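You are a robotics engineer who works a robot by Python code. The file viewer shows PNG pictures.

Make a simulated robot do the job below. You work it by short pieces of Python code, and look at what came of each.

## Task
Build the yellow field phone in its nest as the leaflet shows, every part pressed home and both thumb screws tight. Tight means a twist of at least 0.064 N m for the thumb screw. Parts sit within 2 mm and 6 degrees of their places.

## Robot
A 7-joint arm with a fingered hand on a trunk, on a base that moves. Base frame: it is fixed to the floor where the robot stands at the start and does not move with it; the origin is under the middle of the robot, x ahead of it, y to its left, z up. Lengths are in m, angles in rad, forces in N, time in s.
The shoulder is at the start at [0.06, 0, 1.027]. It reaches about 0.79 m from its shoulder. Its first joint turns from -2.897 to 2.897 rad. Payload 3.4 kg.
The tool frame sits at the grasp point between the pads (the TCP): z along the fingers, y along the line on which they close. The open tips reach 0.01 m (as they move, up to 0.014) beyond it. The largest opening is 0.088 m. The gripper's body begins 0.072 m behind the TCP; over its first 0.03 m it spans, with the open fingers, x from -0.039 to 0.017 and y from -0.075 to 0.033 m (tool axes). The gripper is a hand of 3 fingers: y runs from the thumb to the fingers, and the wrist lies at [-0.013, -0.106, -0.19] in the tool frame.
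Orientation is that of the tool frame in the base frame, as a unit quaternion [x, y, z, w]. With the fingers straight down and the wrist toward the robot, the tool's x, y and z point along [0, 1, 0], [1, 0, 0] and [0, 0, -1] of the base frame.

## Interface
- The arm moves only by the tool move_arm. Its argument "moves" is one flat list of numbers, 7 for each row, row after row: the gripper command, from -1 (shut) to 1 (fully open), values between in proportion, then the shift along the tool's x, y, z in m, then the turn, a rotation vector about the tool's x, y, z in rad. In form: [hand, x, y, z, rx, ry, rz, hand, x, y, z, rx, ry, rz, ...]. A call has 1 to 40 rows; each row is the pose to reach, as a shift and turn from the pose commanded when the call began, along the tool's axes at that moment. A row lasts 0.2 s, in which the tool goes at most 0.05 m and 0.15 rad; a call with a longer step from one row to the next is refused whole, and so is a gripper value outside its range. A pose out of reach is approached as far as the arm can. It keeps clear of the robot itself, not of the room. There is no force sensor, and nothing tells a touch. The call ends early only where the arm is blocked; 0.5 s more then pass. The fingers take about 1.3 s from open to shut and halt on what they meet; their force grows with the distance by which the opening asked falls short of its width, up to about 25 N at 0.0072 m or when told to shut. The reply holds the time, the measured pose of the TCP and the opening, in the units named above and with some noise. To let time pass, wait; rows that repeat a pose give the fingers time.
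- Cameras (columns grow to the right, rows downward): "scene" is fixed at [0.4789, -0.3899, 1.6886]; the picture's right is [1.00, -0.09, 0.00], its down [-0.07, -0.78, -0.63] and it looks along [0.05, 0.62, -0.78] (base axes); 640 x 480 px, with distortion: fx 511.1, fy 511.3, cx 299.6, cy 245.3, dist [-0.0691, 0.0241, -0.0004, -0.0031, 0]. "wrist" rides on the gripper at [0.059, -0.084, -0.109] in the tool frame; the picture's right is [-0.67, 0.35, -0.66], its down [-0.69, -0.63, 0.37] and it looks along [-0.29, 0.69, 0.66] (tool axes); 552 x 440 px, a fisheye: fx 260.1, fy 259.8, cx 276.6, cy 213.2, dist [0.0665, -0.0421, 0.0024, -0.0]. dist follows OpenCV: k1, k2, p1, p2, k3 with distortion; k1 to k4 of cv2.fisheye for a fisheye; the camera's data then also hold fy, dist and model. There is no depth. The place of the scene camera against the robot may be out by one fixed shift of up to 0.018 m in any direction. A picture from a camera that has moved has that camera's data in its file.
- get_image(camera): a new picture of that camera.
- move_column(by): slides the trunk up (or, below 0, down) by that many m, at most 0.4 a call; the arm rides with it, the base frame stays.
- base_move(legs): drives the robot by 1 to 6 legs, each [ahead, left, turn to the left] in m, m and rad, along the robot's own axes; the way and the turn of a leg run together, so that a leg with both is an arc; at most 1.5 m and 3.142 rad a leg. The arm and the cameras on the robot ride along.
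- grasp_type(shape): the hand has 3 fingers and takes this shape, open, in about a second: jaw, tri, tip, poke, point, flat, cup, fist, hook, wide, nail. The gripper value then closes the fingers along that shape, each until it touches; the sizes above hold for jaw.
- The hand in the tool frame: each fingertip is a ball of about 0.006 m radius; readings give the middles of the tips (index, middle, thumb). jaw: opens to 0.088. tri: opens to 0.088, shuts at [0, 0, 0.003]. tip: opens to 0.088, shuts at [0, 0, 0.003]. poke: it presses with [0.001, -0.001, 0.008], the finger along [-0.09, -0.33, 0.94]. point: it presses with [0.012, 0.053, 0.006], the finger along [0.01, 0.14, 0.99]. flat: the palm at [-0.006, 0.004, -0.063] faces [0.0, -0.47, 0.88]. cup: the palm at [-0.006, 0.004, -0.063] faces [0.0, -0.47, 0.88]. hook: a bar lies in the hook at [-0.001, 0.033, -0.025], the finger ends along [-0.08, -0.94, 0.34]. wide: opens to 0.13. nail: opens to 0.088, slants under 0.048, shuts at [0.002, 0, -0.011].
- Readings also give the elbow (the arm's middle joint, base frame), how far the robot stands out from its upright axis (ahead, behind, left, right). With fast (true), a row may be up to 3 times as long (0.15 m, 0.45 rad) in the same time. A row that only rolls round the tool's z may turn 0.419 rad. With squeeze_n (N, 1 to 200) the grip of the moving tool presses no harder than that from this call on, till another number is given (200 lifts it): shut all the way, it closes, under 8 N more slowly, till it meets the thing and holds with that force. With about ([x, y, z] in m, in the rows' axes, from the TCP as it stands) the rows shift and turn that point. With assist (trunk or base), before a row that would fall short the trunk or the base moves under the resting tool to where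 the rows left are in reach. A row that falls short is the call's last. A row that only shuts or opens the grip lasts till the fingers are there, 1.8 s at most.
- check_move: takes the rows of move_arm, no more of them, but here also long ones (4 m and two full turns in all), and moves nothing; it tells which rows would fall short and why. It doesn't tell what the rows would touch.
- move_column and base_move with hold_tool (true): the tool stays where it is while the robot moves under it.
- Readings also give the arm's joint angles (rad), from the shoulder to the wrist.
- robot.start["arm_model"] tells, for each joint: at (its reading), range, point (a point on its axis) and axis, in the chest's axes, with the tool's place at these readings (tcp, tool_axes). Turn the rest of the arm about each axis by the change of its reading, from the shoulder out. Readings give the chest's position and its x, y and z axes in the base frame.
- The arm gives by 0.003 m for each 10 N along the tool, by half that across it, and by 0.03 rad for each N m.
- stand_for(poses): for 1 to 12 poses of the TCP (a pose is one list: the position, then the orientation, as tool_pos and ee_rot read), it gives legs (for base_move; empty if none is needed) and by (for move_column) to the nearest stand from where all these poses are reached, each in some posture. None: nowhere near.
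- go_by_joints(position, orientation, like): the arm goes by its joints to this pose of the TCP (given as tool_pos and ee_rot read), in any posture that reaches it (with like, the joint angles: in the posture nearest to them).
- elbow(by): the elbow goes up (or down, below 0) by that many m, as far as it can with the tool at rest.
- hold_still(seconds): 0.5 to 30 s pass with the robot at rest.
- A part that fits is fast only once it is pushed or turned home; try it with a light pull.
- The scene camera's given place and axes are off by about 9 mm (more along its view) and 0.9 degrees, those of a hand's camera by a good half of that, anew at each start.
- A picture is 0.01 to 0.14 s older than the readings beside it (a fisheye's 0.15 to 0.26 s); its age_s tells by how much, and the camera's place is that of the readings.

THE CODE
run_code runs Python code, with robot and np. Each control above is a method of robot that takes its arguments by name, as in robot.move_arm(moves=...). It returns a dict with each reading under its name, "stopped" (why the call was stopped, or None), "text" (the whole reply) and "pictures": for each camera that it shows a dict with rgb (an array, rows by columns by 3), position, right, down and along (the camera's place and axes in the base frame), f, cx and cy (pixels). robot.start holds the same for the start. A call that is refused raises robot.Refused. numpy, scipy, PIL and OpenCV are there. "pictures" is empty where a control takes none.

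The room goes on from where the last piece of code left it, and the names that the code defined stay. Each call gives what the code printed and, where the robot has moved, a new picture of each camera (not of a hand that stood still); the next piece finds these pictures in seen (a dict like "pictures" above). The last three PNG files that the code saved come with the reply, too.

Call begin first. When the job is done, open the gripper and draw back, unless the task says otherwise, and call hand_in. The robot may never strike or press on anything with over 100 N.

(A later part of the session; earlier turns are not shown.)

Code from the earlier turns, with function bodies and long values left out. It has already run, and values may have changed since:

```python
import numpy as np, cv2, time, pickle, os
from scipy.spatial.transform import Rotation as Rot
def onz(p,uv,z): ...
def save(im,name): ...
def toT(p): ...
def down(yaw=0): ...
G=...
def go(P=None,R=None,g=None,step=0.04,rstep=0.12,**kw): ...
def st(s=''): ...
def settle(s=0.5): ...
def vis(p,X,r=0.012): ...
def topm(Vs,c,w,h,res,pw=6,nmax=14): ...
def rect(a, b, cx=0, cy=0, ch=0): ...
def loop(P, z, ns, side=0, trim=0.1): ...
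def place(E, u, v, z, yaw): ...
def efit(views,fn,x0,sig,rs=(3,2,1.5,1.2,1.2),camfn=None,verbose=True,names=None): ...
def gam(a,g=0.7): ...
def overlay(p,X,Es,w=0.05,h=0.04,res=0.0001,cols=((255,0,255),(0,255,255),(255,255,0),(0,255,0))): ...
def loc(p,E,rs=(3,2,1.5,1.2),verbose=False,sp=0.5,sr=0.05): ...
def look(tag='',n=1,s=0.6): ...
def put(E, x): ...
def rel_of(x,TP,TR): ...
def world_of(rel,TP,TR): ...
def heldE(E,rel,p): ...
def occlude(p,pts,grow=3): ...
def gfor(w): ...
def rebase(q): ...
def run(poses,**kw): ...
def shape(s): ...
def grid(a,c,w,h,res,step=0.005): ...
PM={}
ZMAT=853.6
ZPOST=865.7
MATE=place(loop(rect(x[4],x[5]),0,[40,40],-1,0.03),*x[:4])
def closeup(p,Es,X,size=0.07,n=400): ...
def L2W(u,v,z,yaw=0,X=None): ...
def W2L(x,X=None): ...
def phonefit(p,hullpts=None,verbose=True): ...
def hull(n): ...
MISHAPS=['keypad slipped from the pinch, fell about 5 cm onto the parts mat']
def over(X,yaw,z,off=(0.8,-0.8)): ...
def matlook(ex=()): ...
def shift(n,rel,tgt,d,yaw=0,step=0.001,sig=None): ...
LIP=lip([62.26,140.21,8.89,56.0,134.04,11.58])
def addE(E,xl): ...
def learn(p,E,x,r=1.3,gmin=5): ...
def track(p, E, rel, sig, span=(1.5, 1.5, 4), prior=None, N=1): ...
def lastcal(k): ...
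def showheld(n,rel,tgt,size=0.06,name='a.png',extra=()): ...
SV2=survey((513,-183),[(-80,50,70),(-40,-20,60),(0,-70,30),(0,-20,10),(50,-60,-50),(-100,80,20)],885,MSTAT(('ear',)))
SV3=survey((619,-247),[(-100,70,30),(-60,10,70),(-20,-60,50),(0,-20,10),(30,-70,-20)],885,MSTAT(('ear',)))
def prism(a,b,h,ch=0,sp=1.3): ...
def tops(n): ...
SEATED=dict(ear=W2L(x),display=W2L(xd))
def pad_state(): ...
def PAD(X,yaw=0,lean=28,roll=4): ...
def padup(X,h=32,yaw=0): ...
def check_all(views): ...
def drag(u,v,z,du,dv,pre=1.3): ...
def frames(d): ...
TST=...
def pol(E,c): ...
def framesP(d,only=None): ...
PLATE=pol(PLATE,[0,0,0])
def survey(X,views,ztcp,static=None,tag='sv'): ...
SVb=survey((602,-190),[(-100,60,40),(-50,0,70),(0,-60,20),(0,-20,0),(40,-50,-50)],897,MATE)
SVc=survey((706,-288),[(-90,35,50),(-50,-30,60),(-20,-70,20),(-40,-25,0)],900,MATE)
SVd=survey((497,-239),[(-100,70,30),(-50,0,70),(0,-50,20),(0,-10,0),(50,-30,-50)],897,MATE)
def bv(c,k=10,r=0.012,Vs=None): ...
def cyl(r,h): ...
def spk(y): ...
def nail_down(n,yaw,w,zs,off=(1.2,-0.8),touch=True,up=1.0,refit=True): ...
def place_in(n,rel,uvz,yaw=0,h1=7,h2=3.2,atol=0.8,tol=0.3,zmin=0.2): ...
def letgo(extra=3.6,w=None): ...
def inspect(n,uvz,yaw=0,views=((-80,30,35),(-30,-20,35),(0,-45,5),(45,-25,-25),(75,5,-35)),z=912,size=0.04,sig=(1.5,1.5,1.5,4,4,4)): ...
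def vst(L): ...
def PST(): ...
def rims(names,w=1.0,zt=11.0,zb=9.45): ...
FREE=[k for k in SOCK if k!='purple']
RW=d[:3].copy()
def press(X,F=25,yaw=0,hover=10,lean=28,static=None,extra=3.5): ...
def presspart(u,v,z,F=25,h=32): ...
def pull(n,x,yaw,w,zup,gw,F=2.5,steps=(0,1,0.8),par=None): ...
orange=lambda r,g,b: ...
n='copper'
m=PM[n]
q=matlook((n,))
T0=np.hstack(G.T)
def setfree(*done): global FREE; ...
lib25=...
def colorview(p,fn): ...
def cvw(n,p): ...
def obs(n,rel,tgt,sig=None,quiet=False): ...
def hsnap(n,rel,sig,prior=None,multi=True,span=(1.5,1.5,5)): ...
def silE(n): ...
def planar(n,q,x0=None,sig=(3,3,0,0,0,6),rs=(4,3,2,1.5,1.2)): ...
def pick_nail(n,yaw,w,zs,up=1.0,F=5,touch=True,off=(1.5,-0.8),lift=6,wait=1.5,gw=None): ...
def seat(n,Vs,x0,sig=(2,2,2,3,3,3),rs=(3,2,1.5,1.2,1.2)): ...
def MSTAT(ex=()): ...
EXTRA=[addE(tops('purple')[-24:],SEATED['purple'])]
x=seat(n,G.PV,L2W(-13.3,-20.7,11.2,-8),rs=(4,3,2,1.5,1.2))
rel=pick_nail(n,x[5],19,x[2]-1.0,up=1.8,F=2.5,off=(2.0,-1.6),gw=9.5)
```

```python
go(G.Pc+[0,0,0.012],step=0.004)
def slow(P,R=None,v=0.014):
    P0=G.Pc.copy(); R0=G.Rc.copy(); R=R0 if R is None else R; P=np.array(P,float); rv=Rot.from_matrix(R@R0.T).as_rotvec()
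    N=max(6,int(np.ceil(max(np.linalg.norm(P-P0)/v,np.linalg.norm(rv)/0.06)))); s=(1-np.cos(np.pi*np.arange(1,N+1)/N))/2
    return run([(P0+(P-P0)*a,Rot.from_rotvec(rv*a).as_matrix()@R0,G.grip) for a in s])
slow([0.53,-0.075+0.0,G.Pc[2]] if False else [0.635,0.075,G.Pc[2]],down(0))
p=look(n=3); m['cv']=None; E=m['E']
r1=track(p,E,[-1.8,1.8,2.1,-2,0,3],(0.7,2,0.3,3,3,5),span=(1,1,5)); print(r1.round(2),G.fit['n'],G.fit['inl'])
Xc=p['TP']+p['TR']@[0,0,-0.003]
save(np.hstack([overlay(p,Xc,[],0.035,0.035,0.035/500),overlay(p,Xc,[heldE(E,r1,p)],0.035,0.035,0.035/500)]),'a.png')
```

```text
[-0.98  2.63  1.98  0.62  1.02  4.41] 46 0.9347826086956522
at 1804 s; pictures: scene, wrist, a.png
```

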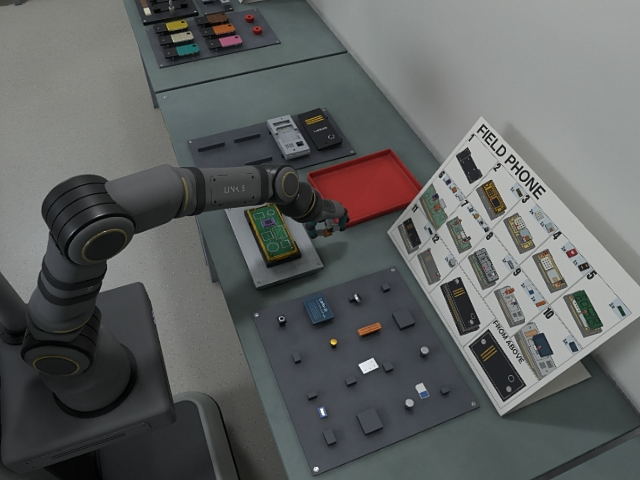

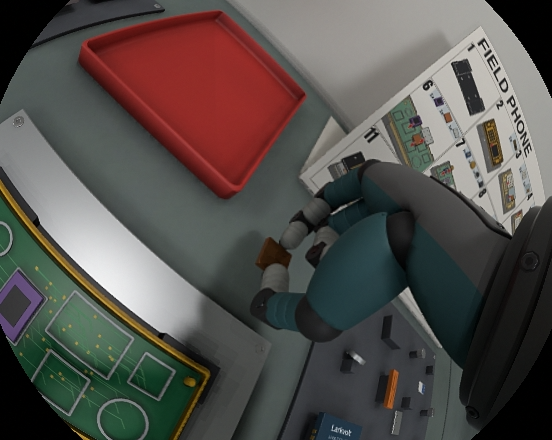

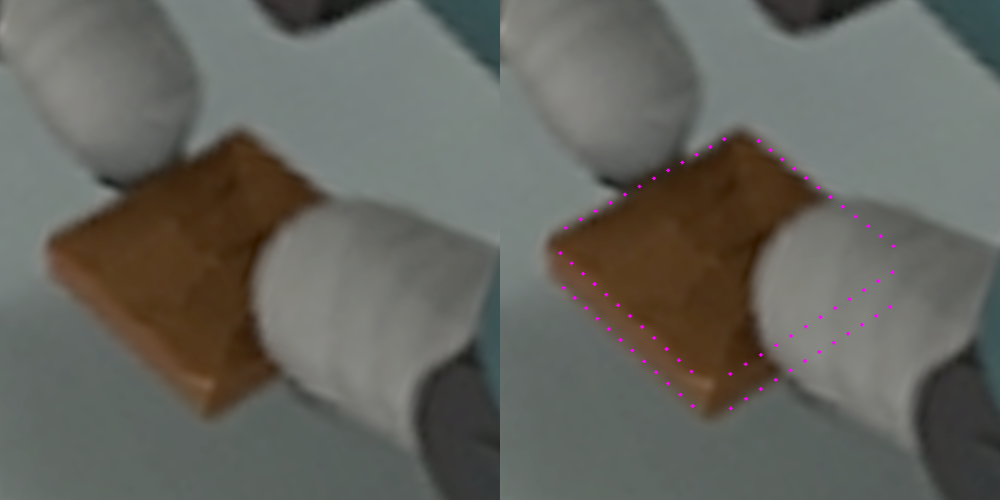

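```python
lib26=r'''
_obs=obs
def obs(n,rel,tgt,sig=None,quiet=False):
    m=PM[n]
    if not m.get('frozen'): return _obs(n,rel,tgt,sig,quiet)
    p=look('hold'); q=loc(occlude(p,heldE(hull(n),rel,p)[:,:3]),PST()); f2=G.fit; q['mask']=p['mask']
    w=world_of(rel,q['TP'],q['TR']); d=w-tgt; d[5]=(d[5]+180)%360-180; G.q_=q; G.d=d; G.rel=rel
    if not quiet: print('loc i%.2f'%(f2['inl']),'| off',d.round(2),'lag %.1f'%((q['TP']-G.Pc)[2]*1000),G.gap)
    return rel
def slow(P,R=None,v=0.014):
    P0=G.Pc.copy(); R0=G.Rc.copy(); R=R0 if R is None else R; P=np.array(P,float); rv=Rot.from_matrix(R@R0.T).as_rotvec()
    N=max(6,int(np.ceil(max(np.linalg.norm(P-P0)/v,np.linalg.norm(rv)/0.06)))); s=(1-np.cos(np.pi*np.arange(1,N+1)/N))/2
    return run([(P0+(P-P0)*a,Rot.from_rotvec(rv*a).as_matrix()@R0,G.grip) for a in s])
def gauge(n,rel,yaw,spot=(0.635,0.07),z=0.893,E=None,sig=(0.4,2,0.35,3,3,5),show=True):
    # measure the part in the hand against the plain table, then keep that pose
    m=PM[n]; g0=G.gap; go([G.Pc[0],G.Pc[1],max(z,G.Pc[2])],step=0.005); slow([spot[0],spot[1],G.Pc[2]],down(yaw))
    if abs(G.gap-g0)>0.003: raise RuntimeError('grip changed')
    p=look(n=3); E=m['E'] if E is None else E
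    r=track(p,E,rel,sig,span=(0.8,0.8,3),prior=m['anchor']); print('gauge',r.round(2),'n%d i%.2f'%(G.fit['n'],G.fit['inl']),'was',np.round(rel,1))
    m['frozen']=True; m['L_']=E; s=m.get('sz',0.035); G.gimg=overlay(p,p['TP']+p['TR']@[0,0,-0.003],[heldE(E,r,p)],s,s*0.9,s/434); G.gp=p
    return r
def showheld(n,rel,tgt,size=0.06,name='a.png',extra=()):
    q=G.q_; m=PM[n]; a=overlay(q,tgt[:3]/1000,[heldE(m['L_'],rel,q)]+list(extra),size,size*0.75,size/520)
    if m.get('frozen') and getattr(G,'gimg',None) is not None: a=np.hstack([cv2.resize(G.gimg,(434,a.shape[0])),a])
    save(a,name); return a
'''
open('lib26.py','w').write(lib26); exec(lib26)
m['frozen']=True; m['L_']=E; rel=r1; G.gimg=None; G.area='mat'
FREE=FREE+['copper']; setfree()
rel,tgt=place_in(n,rel,(-13,-12,9.7))
```

```text
phone [ 0.03  0.17  0.    0.    0.   -0.01] n 238 inl 0.79
loc i0.82 | off [ 0.15  0.55 16.66 -0.15  0.19  0.29] lag 0.2 0.0147
loc i0.83 | off [ 0.15 -0.46  7.27  0.32  0.04 -0.12] lag 0.3 0.0147
loc i0.76 | off [ 0.01 -0.52  3.01  0.03 -0.5  -0.13] lag 0.1 0.0147
loc i0.77 | off [-0.35  0.16  2.66  0.03 -0.53 -0.12] lag -0.3 0.0147
loc i0.77 | off [-0.38  0.15  2.69  0.02 -0.54 -0.12] lag -0.2 0.0147
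loc i0.76 | off [-0.39  0.14  2.69  0.02 -0.55 -0.12] lag -0.2 0.0147
loc i0.76 | off [-0.37  0.14  2.7   0.02 -0.54 -0.12] lag -0.2 0.0147
loc i0.77 | off [ 0.71 -0.44  2.34  0.02 -0.49 -0.13] lag 0.1 0.0147
loc i0.78 | off [ 0.31  0.23  2.    0.02 -0.51 -0.13] lag 0.5 0.0147
loc i0.78 | off [ 0.46 -0.38  0.77  0.02 -0.49 -0.16] lag -0.1 0.0147
loc i0.80 | off [-0.01  0.14  0.49  0.07 -0.5  -0.14] lag 0.4 0.0147
loc i0.77 | off [ 0.13 -0.26 -0.36  0.04 -0.51 -0.15] lag 0.2 0.0148
at 1821 s; pictures: scene, wrist, a.png
```

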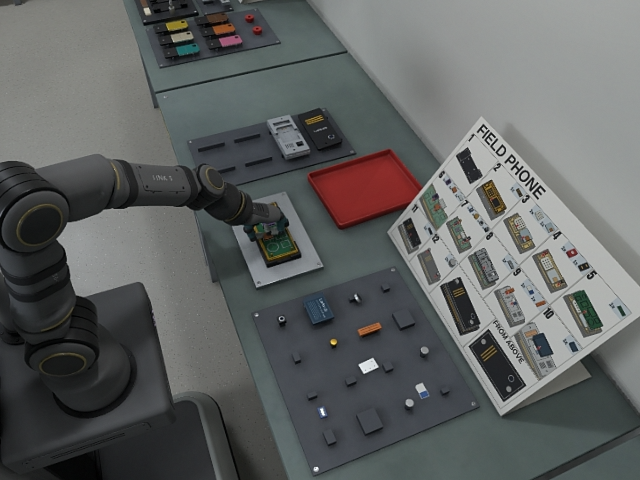

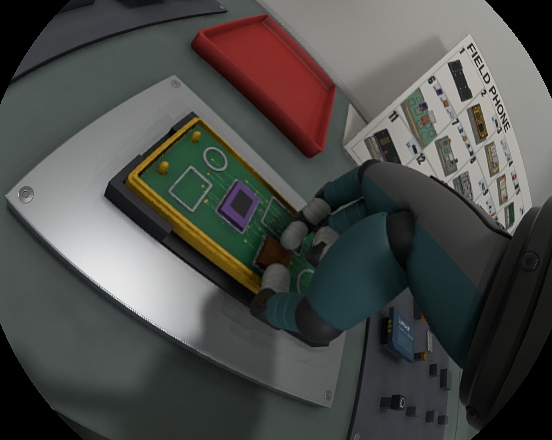

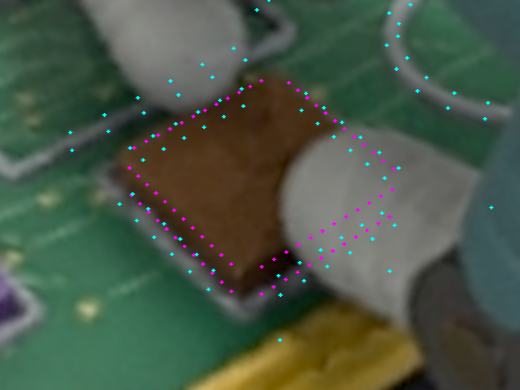

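```python
letgo(); setfree('copper'); x=inspect(n,(-13,-12,9.7)); os.rename('a.png','b.png'); SEATED['copper']=W2L(x)
n='silver'; m=PM[n]; m['sz']=0.045
go([0.58,0.0,0.915],down(-40)); go([0.604,-0.19,0.90],down(m['x'][5]))
rel=pick_nail(n,m['x'][5],20.5,ZMAT,up=1.7,F=2.5,off=(1.9,-1.5),gw=11.5); st()
```

```text
phone [-0.09  0.08  0.    0.    0.   -0.09] 0.77
copper in phone [-12.68 -12.09   8.67  -0.17  -2.72  -0.43] n131 i0.64
silver=604.73 v=-192.76 z=854.70 rx=0.00 ry=0.00 yaw=-84.89 | n 80 med 0.25 inl 0.74 maxsd 0.29
TCP err [-0.2 -0.1  0.3] rel0 [-1.6  2.1  2.1  0.3  0.  -0.1] [[2.6, 16.2, -10.4], [2.3, -16.8, -10.9]]
1851.4 0.0169 rel [-0.4  1.9  2.1 -0.6 -0.1  0.8] n81 i0.94
1852.7 0.0169 rel [-0.4  1.9  2.1 -1.3  0.2  0.7] n71 i0.96
1854.7 0.0169 rel [-0.4  1.9  2.1 -1.4  0.2  0.7] n71 i0.96
 P [ 0.6021 -0.1947  0.8589] err mm [-0.9 -0.3  0.6] deg [-0.09  0.24  0.24] gap 0.0169 q [ 0.22  0.52  0.11  1.63 -0.83  1.02  1.8 ]
at 1855 s; pictures: scene, wrist, b.png, a.png
```

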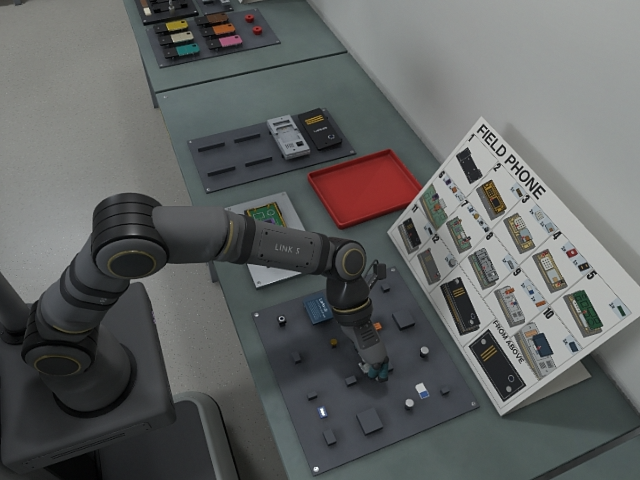

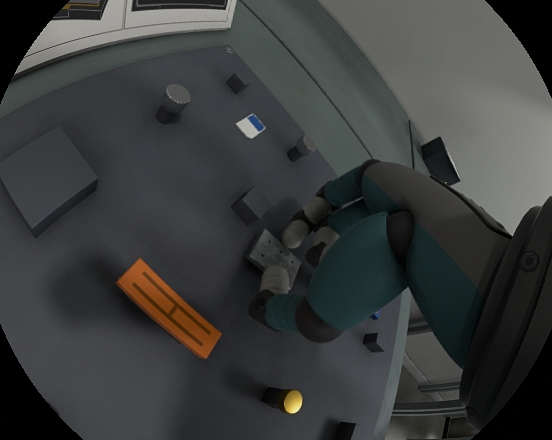

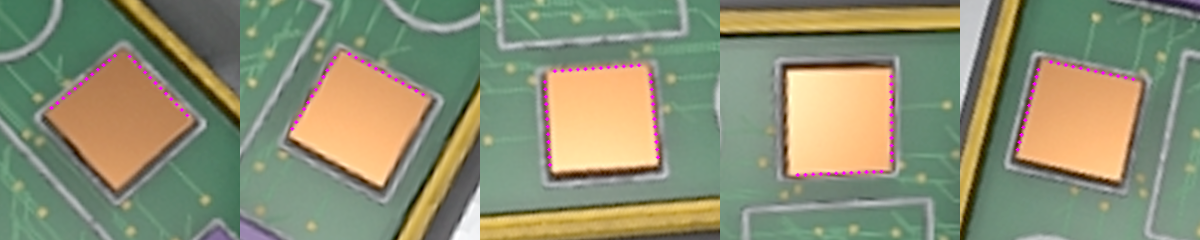

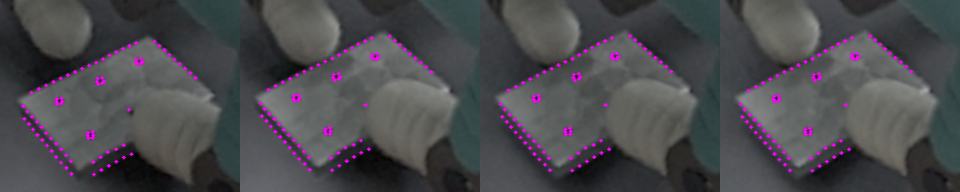

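```python
rel=gauge(n,rel,0)
rel,tgt=place_in(n,rel,(13,-12,9.7))
```

```text
gauge [-0.54  2.1   2.13 -1.4  -0.43  1.54] n79 i0.71 was [-0.4  1.9  2.1 -1.4  0.2  0.7]
phone [-0.07  0.29  0.    0.    0.   -0.05] n 192 inl 0.79
loc i0.83 | off [-0.54 -0.52 16.71 -0.32  0.36 -0.06] lag 0.2 0.0169
loc i0.83 | off [ 0.05  0.51  6.62  0.15  0.2  -0.04] lag -0.4 0.0169
loc i0.80 | off [ 0.01  0.67  3.35 -0.1  -0.33 -0.08] lag -0.2 0.0169
loc i0.78 | off [ 0.21  0.01  3.   -0.11 -0.36 -0.09] lag -0.6 0.0169
loc i0.79 | off [ 0.24  0.04  3.04 -0.1  -0.36 -0.08] lag 0.2 0.0169
loc i0.77 | off [-0.16  0.71  1.71 -0.11 -0.34 -0.12] lag -0.5 0.0169
loc i0.78 | off [ 0.06  0.06  1.39 -0.11 -0.35 -0.12] lag -0.1 0.0169
loc i0.78 | off [ 0.07  0.08  1.42 -0.1  -0.36 -0.11] lag 0.6 0.0169
at 1874 s; pictures: scene, wrist, a.png
```

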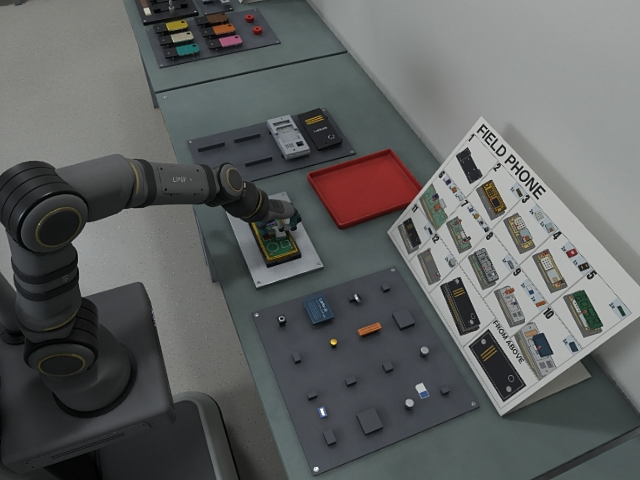

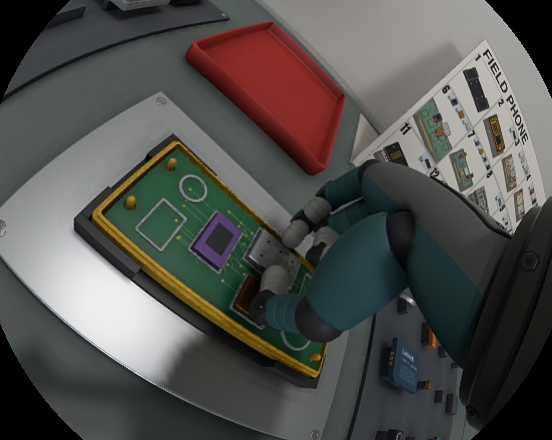

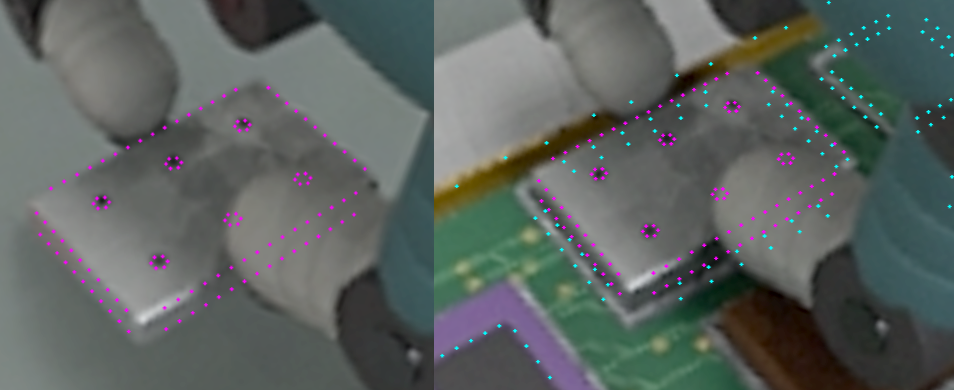

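```python
for d in ([0,0,-0.7],[0.4,0,-0.5],[-0.7,0,0]):
    rel=shift(n,rel,tgt,d)
    if G.d[2]<0.4: break
go(G.Pc+[0,0,max(0,(G.q_['TP']-G.Pc)[2])],step=0.001); letgo(); setfree('silver'); x=inspect(n,(13,-12,9.7),size=0.048); SEATED['silver']=W2L(x)
```

```text
loc i0.79 | off [ 0.09 -0.1   0.69  0.07 -0.2  -0.02] lag 0.6 0.017
loc i0.80 | off [ 0.18 -0.28  0.25  0.01 -0.21 -0.01] lag 0.7 0.0168
phone [-0.33  0.53  0.    0.    0.   -0.3 ] 0.79
silver in phone [ 13.31 -12.3    9.5   -0.45  -0.9    0.1 ] n342 i0.64
at 1894 s; pictures: scene, wrist, a.png
```

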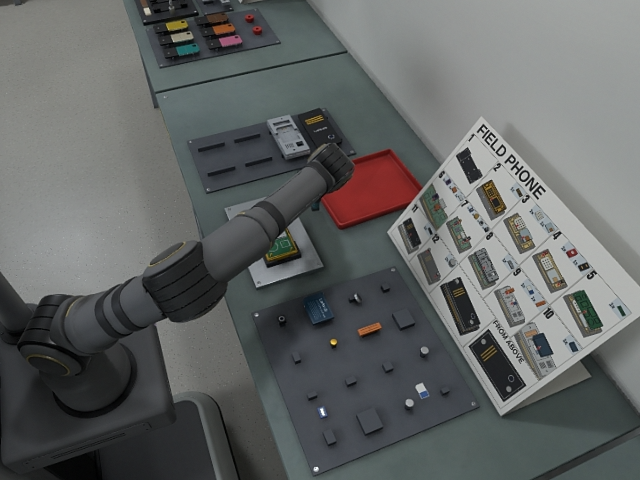

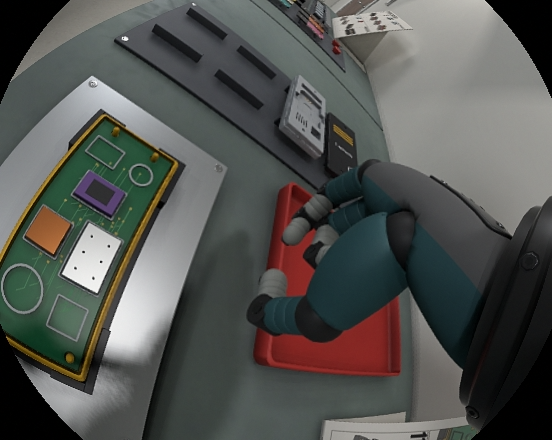

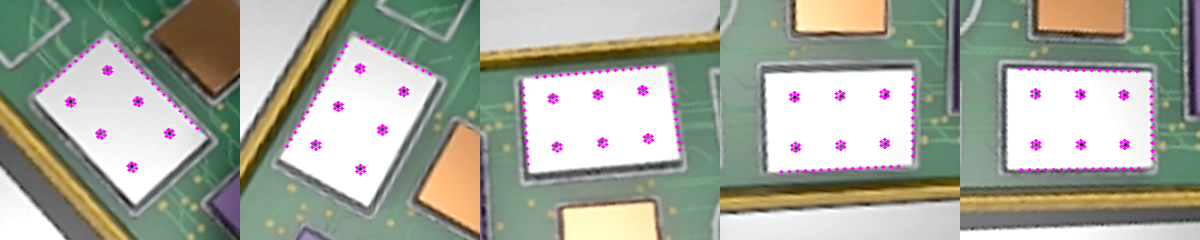

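```python
def presspart(u,v,z,F=25,h=32,yaw=-25):
    X=L2W(u,v,z)
    if G.last['shape']!='poke': go(np.r_[X[:2]/1000,max(G.Pc[2],0.92)],down(yaw)); shape('poke')
    padup(X,25,yaw); o=press(X,F,yaw); padup(X,h,yaw); return o
EXTRA.append(addE(tops('silver')[-36:],SEATED['silver'])); setfree()
presspart(-13,-12,12.9); presspart(13,-12,12.9); go(None,down(0)); shape('nail'); go(g=-0.5); p=look(); phonefit(p)
def pull(n,x,yaw,w,zup,gw,F=2.5,steps=(0.9,0.8),par=None,offs=(1.6,-1.3)):
    shape('nail'); go(*over(x,yaw,x[2]+30,offs),g=gfor(w/1000)); go(*over(x,yaw,x[2]+10,offs),step=0.008); p=look(); rebase(loc(p,PST()))
    go(*over(x,yaw,x[2]-3.9+zup+2,offs),step=0.003); p=look(); rebase(loc(p,PST())); go(*over(x,yaw,x[2]-3.9+zup,offs),step=0.002)
    go(g=gfor(gw/1000),squeeze_n=F); p=look(); q0=loc(p,PLATE,sp=0.3); B=learn(q0,(G.PH[len(LIP[::3]):] if par is None else par)[:,:9],G.XS,r=2); z0=q0['TP'][2]
    for d in steps:
        go(G.Pc+[0,0,d/1000],step=0.001); p=look(); q=loc(p,PLATE,sp=0.3)
        a=efit([q],lambda z:put(B,G.XS+[0,0,z[0],z[1],z[2],0]),[0,0,0],[2,2,2],verbose=False); l=W2L(x)
        print(n,'hand up %.2f'%((q['TP'][2]-z0)*1000),'board there up %.2f'%(a[0]+np.radians(a[1])*l[1]-np.radians(a[2])*l[0]),a.round(2),G.gap)
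    go(G.Pc-[0,0,sum(steps)/1000+0.0002],step=0.001); letgo()
pull('silver',L2W(13.3,-12.3,9.7),0.7,20.5,2.0,11.5); pull('copper',L2W(-12.8,-12,9.7),0.7,18.5,2.0,9.5)
```

```text
press (sink mm, N): [(-0.4, 6), (-1.5, 11), (-0.4, 29)] [1.8, 0.2, 3.4]
press (sink mm, N): [(-1.4, 3), (-1.6, 14), (-1.3, 26)] [2.3, 0.6, 3.6]
phone [-0.42  0.48  0.    0.    0.    0.02] n 218 inl 0.81
silver hand up 0.18 board there up 0.30 [ 0.31  0.18 -0.09] 0.017
silver hand up 0.96 board there up 0.32 [0.49 0.32 0.44] 0.0129
copper hand up 0.20 board there up -0.11 [-0.    0.43 -0.09] 0.0156
copper hand up 0.95 board there up 0.44 [0.29 0.43 1.05] 0.0148
at 1962 s; pictures: scene, wrist
```

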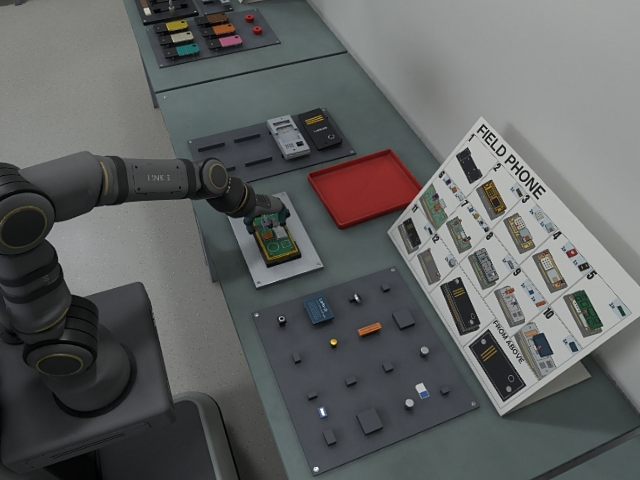

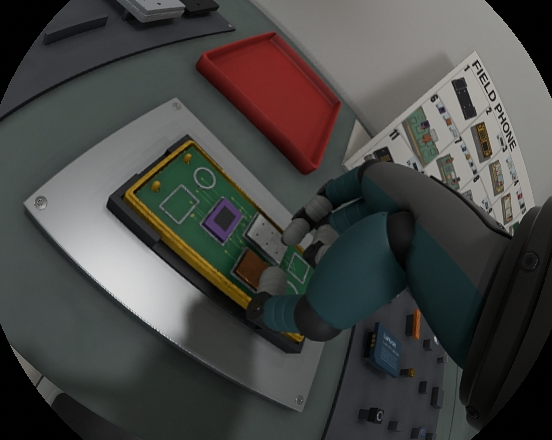

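```python
n='blue'; m=PM[n]; m['sz']=0.032
go([0.56,0.0,0.915],down(0)); go([0.51,-0.24,0.90],down(-2)); st()
rel=pick_nail(n,m['x'][5]+90,15,ZMAT,up=2.3,F=2,off=(2.3,-2.4),gw=4.5); os.rename('a.png','b.png')
rel=gauge(n,rel,-89.3,spot=(0.64,0.06))
save(G.gimg,'a.png'); st()
```

```text
P [ 0.5093 -0.242   0.8978] err mm [-0.7 -2.  -2.2] deg [ 0.48 -0.07 -0.21] gap 0.0194 q [ 0.53  0.11 -0.2   2.06  0.8   0.6  -1.27]
blue=499.40 v=-240.48 z=854.43 rx=0.00 ry=0.00 yaw=-91.95 | n 66 med 0.21 inl 0.67 maxsd 0.43
TCP err [-0.   0.2  0.2] rel0 [ -2.4   2.1   1.4   0.2  -0.  -90.3] [[2.9, 13.8, -9.5], [1.2, -14.1, -12.6]]
1974.7 0.0068 rel [ -2.6   2.8   1.4  -0.3   0.7 -85.8] n42 i0.88
1976.0 0.0068 rel [ -2.7   2.6   1.2  -3.   -0.5 -84.5] n43 i0.77
1978.0 0.0068 rel [ -2.7   2.6   1.2  -3.5  -0.5 -84.9] n43 i0.84
gauge [ -2.63   1.05   1.33  -3.72  -1.39 -76.  ] n16 i0.69 was [ -2.7   2.6   1.2  -3.5  -0.5 -84.9]
 P [0.6393 0.0605 0.8905] err mm [-0.7  0.5 -2.5] deg [-0.17  0.48  0.4 ] gap 0.0045 q [-0.29  0.79  0.18  1.08 -0.71  1.6   2.08]
at 1986 s; pictures: scene, wrist, b.png, a.png
```

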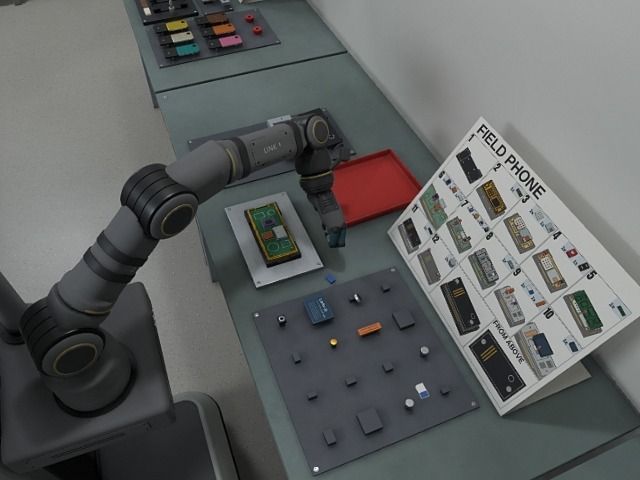

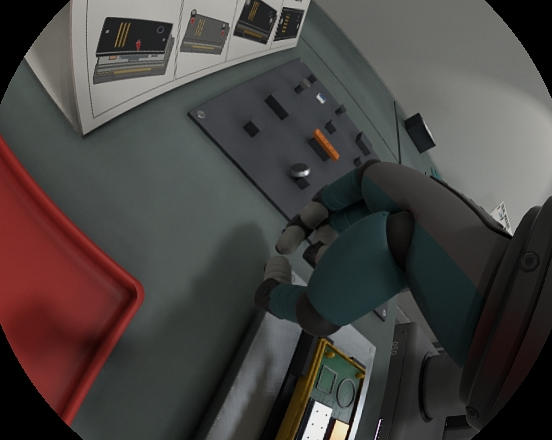

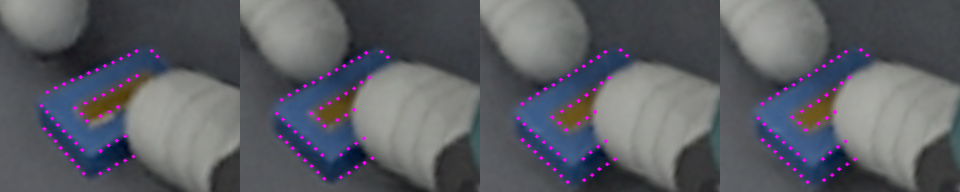

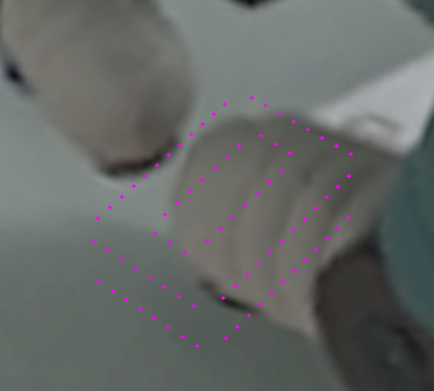

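```python
MISHAPS.append('blue connector slipped from the nails, fell about 4 cm onto the table')
Sn=toT(seen['scene']); c=onz(Sn,(330,279),0.853)[0]-onz(Sn,(256.4,314.7),0.854)[0]+[0.4557,-0.0245,0.854]; print(c)
go(G.Pc+[0,0,0.015],g=-0.5)
BL=survey(c[:2]*1000,[(-90,45,30),(-50,-10,50),(0,-55,15),(0,-15,5),(50,-35,-35)],900,vst([MATE,PLATE]))
cc=[c[0],c[1],0.856]; save(grid(gam(topm(BL,cc,0.09,0.07,0.00015)),cc,0.09,0.07,0.00015),'a.png')
```

```text
[0.618  0.0028 0.853 ]
at 1998 s; pictures: scene, wrist, a.png
```

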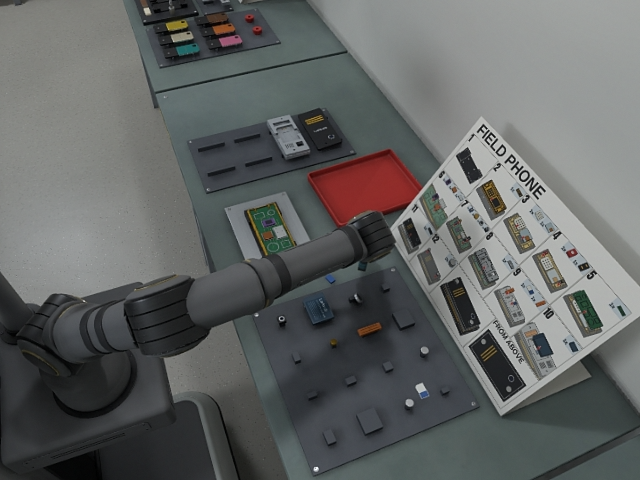

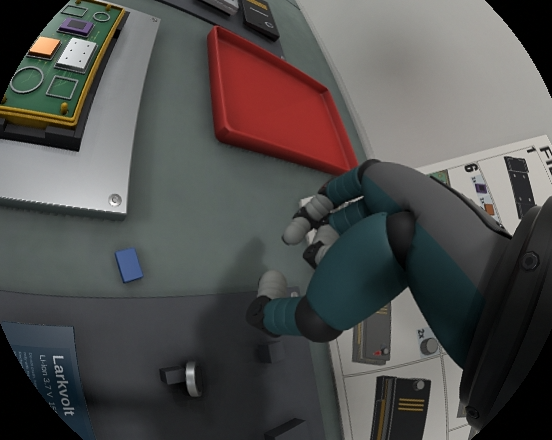

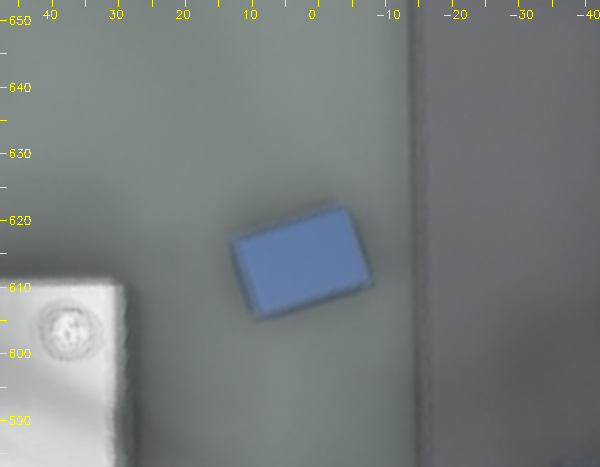

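```python
G.ns=[8,12]; EB=prism(17.7,11.7,4.5); G.ns=None
PM['blueU']=dict(E=EB,d=np.array([17.7,11.7,4.5]),h=4.5,sz=0.032,x=None,gone=True); PM['blue']['gone']=True
n='blueU'; m=PM[n]
x=efit(BL,lambda x:put(EB,x),[613.5,2.8,851.3,0,0,106],(2,2,1,0,0,5),names='u v z rx ry yaw'); m['x']=x
PB=bv((564,-283,866),10,0.02,Vs=SVb+SVc+SVd+SV3+SV2)
xpost=efit([p for p in SVb+SVc+SVd+SV3+SV2 if vis(p,[0.564,-0.283,0.866],0.02)],lambda x:place(loop(rect(x[4],x[5]),0,10,-1),*x[:4]),[564.2,-282.6,866.2,0.7,31,34],[1,1,1,0,3,3],rs=(4,3,2,1.5),names='u v z yaw a b')
_MS=MSTAT
def MSTAT(ex=()): return vst([_MS(ex),PLATE]) if G.area=='mat' else _MS(ex)
go([0.613,0.0,0.90],down(16))
rel=pick_nail(n,x[5]-90,15.5,x[2]-0.9,up=1.2,F=2.5,off=(2.3,-2.4),gw=4.0,wait=3)
```

```text
u=614.01 v=2.51 z=849.38 rx=0.00 ry=0.00 yaw=107.44 | n 282 med 0.44 inl 0.46 maxsd 0.25
u=564.14 v=-282.69 z=866.10 yaw=0.70 a=31.40 b=34.07 | n 218 med 0.16 inl 0.84 maxsd 0.09
blueU=614.00 v=2.27 z=849.38 rx=0.00 ry=0.00 yaw=107.46 | n 43 med 0.14 inl 0.86 maxsd 0.51
TCP err [ 0.1 -0.1  0.2] rel0 [-2.4  2.4  2.5  0.2 -0.1 90.1] [[2.4, 13.7, -9.9], [1.3, -14.5, -11.3]]
2009.9 0.0072 rel [-2.6  3.   2.5  0.1  0.5 92. ] n31 i0.90
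2011.2 0.0071 rel [-2.8  3.1  2.  -1.9 -0.3 91.2] n30 i0.80
2014.7 0.007 rel [-2.8  2.3  2.  -4.4  0.1 95.6] n29 i0.90
at 2015 s; pictures: scene, wrist, a.png
```

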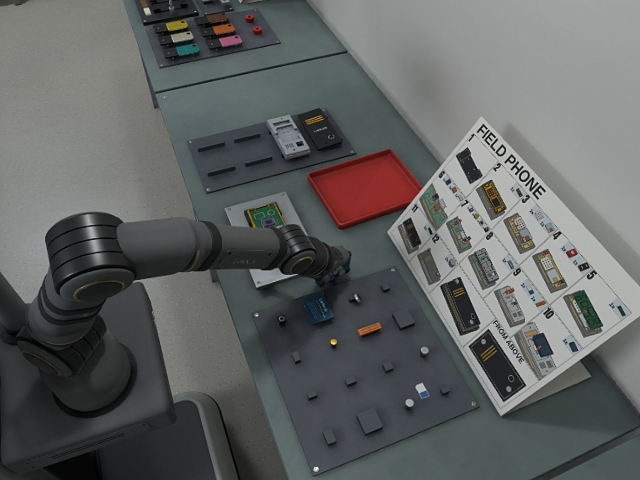

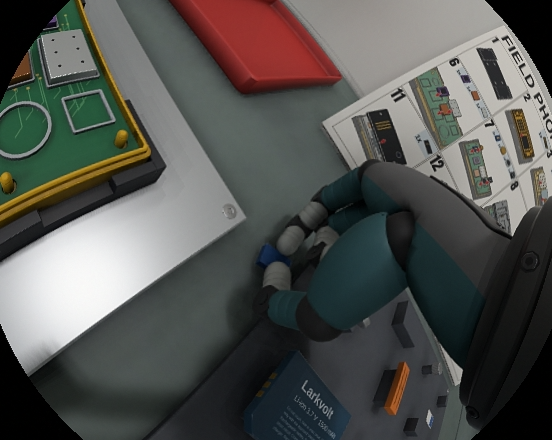

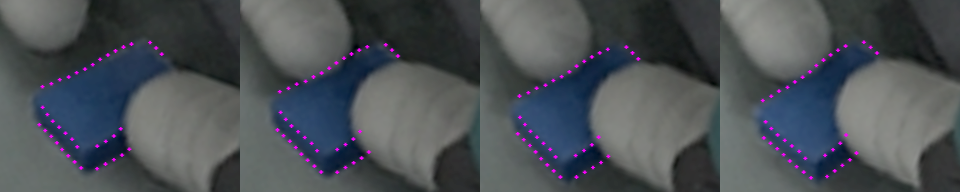

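```python
import inspect as _insp, os, glob
st()
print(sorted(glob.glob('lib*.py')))
print(n, rel)
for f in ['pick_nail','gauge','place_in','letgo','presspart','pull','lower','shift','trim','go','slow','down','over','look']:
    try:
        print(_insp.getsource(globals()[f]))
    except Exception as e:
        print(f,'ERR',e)
```

```text
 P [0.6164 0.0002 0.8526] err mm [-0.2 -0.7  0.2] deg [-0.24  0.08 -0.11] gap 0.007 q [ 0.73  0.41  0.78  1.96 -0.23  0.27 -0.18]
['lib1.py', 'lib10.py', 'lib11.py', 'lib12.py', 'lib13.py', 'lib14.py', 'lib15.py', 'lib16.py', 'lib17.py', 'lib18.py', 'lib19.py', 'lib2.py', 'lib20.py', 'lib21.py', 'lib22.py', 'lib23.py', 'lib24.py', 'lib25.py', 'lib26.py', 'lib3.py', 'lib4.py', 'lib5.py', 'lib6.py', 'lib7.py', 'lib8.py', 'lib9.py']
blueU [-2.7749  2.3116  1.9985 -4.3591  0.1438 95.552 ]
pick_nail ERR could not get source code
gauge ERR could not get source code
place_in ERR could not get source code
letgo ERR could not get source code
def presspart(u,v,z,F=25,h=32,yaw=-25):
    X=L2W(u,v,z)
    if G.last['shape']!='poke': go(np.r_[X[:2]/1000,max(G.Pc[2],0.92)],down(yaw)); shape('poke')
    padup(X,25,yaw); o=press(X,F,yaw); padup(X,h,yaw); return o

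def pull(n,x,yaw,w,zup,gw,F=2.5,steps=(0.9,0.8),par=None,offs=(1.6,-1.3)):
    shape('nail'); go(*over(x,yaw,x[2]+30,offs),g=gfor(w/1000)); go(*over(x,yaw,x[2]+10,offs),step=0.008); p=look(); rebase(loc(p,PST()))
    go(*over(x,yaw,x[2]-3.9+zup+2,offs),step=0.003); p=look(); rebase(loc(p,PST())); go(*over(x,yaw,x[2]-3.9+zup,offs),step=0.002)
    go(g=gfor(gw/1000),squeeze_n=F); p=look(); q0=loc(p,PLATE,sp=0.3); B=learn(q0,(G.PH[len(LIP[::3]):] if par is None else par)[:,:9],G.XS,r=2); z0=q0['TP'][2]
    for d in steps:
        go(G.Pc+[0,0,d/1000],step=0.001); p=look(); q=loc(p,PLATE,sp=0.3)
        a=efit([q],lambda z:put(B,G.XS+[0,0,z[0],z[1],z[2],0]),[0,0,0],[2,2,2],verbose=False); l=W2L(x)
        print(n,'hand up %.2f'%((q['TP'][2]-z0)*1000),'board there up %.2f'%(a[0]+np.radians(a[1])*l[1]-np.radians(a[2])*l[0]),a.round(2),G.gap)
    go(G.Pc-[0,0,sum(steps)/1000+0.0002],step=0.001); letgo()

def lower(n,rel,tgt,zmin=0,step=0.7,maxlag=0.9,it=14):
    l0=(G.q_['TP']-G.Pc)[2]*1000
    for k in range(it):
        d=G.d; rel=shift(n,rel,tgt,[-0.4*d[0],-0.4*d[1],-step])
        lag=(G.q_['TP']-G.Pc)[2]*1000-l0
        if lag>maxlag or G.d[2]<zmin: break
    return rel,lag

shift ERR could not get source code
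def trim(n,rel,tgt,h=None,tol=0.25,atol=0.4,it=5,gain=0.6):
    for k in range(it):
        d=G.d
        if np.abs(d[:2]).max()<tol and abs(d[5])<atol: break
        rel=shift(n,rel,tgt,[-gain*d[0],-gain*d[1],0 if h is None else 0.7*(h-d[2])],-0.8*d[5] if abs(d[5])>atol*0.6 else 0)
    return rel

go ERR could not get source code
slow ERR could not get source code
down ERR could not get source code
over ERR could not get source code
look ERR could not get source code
at 2015 s; pictures: none, as the robot has not moved
```

```python
import re
def src(name):
    out=None
    for i in range(1,40):
        fn='lib%d.py'%i
        if not os.path.exists(fn): continue
        t=open(fn).read()
        for mm in re.finditer(r'^def %s\(.*?(?=^\S)'%re.escape(name), t+'\nEND', flags=re.S|re.M):
            out=(fn,mm.group(0))
    return out
for f in ['pick_nail','gauge','place_in','letgo','shift','go','run','slow','down','over','look','loc','efit','track','learn','search','planar','rebase','sync','gfor','shape','settle']:
    s=src(f)
    print('#',f,s[0] if s else None, globals()[f].__code__.co_filename, globals()[f].__code__.co_firstlineno)
    if s: print(s[1])
```

```text
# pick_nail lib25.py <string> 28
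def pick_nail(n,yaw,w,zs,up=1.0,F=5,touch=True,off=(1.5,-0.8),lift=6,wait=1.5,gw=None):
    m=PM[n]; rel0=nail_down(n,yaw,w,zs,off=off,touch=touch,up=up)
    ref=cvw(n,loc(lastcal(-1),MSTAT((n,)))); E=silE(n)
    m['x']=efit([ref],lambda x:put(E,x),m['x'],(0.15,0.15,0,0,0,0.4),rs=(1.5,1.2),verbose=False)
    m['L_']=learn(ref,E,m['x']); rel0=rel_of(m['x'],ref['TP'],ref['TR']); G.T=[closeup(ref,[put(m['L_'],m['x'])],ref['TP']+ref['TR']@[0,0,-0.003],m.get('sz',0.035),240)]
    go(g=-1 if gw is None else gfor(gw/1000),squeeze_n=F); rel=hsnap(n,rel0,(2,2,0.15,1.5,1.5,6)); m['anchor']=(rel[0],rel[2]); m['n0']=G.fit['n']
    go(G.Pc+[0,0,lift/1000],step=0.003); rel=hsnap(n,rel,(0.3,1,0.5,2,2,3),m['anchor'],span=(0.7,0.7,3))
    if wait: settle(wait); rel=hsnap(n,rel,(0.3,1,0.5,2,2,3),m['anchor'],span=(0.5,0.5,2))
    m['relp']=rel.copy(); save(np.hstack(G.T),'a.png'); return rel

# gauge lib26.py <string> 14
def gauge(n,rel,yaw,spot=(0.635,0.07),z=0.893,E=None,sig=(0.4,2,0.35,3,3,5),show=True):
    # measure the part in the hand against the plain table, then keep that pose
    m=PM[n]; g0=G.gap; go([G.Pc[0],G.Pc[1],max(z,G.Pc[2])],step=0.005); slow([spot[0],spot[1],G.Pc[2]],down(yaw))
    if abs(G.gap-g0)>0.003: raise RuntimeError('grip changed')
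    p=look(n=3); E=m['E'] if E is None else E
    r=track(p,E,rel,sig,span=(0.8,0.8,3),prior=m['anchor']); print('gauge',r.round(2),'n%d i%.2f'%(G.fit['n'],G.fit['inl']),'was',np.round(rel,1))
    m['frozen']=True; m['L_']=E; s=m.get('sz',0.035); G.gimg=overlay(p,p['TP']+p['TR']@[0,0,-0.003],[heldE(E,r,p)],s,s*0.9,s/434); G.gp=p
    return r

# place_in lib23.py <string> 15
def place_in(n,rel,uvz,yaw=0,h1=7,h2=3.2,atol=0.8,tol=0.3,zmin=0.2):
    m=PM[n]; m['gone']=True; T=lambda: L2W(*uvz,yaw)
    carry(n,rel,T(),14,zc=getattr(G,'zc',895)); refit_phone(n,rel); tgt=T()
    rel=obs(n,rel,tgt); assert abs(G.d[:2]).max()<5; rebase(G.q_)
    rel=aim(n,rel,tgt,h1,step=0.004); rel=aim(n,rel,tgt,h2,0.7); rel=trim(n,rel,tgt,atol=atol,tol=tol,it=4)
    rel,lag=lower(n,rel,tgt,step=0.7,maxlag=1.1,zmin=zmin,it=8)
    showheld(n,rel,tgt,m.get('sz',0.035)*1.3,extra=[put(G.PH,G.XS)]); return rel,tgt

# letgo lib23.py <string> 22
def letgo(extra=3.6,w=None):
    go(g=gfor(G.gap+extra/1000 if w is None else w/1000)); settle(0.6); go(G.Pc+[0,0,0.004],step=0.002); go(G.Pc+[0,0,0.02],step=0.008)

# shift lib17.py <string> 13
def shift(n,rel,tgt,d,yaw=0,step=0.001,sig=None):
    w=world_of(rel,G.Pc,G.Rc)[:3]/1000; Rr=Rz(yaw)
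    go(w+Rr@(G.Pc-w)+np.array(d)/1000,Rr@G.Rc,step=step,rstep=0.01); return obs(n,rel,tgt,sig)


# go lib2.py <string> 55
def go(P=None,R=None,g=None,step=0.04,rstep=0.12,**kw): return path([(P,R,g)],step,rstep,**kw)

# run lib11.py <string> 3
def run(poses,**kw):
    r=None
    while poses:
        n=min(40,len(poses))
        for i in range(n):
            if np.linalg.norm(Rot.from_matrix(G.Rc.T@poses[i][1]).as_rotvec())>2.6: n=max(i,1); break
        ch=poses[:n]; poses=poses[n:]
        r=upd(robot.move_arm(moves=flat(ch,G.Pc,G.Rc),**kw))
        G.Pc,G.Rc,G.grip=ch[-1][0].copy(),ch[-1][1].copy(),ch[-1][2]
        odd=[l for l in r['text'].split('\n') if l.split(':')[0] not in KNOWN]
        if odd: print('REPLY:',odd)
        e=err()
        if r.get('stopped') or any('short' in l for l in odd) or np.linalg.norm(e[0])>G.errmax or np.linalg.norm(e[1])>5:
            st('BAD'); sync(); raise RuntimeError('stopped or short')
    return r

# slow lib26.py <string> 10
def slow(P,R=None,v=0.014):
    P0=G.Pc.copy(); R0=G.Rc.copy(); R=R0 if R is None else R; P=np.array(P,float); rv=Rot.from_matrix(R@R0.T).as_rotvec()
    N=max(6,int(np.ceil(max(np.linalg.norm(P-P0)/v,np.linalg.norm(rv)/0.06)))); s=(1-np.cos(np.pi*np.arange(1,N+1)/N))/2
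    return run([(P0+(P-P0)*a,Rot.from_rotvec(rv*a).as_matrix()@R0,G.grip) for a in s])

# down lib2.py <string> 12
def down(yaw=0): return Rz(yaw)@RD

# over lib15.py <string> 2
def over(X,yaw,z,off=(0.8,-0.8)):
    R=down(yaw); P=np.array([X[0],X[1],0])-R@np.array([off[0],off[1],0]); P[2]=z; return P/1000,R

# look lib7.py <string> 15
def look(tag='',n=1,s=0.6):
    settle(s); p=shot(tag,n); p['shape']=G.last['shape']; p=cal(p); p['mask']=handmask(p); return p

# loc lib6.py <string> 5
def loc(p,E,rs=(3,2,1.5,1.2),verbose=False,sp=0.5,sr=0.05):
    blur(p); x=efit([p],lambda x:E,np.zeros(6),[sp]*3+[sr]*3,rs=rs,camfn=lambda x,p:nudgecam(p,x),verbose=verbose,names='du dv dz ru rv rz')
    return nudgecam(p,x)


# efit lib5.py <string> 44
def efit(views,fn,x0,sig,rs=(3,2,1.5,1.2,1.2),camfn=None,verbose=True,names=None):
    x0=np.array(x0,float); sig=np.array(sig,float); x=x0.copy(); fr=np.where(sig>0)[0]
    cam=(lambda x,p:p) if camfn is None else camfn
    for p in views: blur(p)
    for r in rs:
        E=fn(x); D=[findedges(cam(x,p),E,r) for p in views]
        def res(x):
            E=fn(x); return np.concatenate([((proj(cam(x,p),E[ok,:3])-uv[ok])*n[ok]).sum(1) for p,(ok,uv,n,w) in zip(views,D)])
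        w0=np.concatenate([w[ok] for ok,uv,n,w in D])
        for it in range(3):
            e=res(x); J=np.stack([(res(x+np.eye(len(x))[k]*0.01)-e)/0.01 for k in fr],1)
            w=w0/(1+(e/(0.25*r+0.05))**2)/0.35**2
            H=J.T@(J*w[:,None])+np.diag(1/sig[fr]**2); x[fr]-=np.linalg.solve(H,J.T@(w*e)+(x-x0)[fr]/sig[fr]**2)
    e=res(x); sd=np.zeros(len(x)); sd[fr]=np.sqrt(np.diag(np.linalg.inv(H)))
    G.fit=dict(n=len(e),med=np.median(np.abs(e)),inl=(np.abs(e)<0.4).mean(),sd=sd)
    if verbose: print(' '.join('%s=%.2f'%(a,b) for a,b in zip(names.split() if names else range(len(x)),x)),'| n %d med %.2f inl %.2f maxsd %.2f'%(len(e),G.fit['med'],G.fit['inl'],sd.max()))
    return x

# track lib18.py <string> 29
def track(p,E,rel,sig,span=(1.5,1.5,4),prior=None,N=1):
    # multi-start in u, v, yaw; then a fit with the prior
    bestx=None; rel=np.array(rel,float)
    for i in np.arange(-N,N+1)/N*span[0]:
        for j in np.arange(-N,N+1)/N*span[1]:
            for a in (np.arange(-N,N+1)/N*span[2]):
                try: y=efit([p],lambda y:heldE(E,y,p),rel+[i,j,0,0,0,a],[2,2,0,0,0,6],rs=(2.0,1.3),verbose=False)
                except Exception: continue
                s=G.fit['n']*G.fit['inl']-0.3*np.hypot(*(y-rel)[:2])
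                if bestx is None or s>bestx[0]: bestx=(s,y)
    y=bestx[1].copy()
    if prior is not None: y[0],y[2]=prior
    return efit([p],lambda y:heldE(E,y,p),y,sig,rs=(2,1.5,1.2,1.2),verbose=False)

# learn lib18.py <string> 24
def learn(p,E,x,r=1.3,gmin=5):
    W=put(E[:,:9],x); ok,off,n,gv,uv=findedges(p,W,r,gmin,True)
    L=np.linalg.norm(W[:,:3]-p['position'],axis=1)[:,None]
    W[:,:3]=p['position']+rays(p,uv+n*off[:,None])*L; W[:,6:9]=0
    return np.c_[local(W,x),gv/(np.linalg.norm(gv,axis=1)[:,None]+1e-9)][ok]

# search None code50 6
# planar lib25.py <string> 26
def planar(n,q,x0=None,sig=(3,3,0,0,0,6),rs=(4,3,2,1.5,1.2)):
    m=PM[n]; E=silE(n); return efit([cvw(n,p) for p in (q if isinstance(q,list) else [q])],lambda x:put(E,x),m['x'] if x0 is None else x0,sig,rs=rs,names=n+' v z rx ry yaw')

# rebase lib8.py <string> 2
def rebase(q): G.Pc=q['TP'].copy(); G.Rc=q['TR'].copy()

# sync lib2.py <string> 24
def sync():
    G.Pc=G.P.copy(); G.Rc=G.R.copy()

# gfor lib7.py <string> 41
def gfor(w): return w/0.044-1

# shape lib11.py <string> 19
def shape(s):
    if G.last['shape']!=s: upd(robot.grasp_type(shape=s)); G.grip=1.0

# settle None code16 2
at 2015 s; pictures: none, as the robot has not moved
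```

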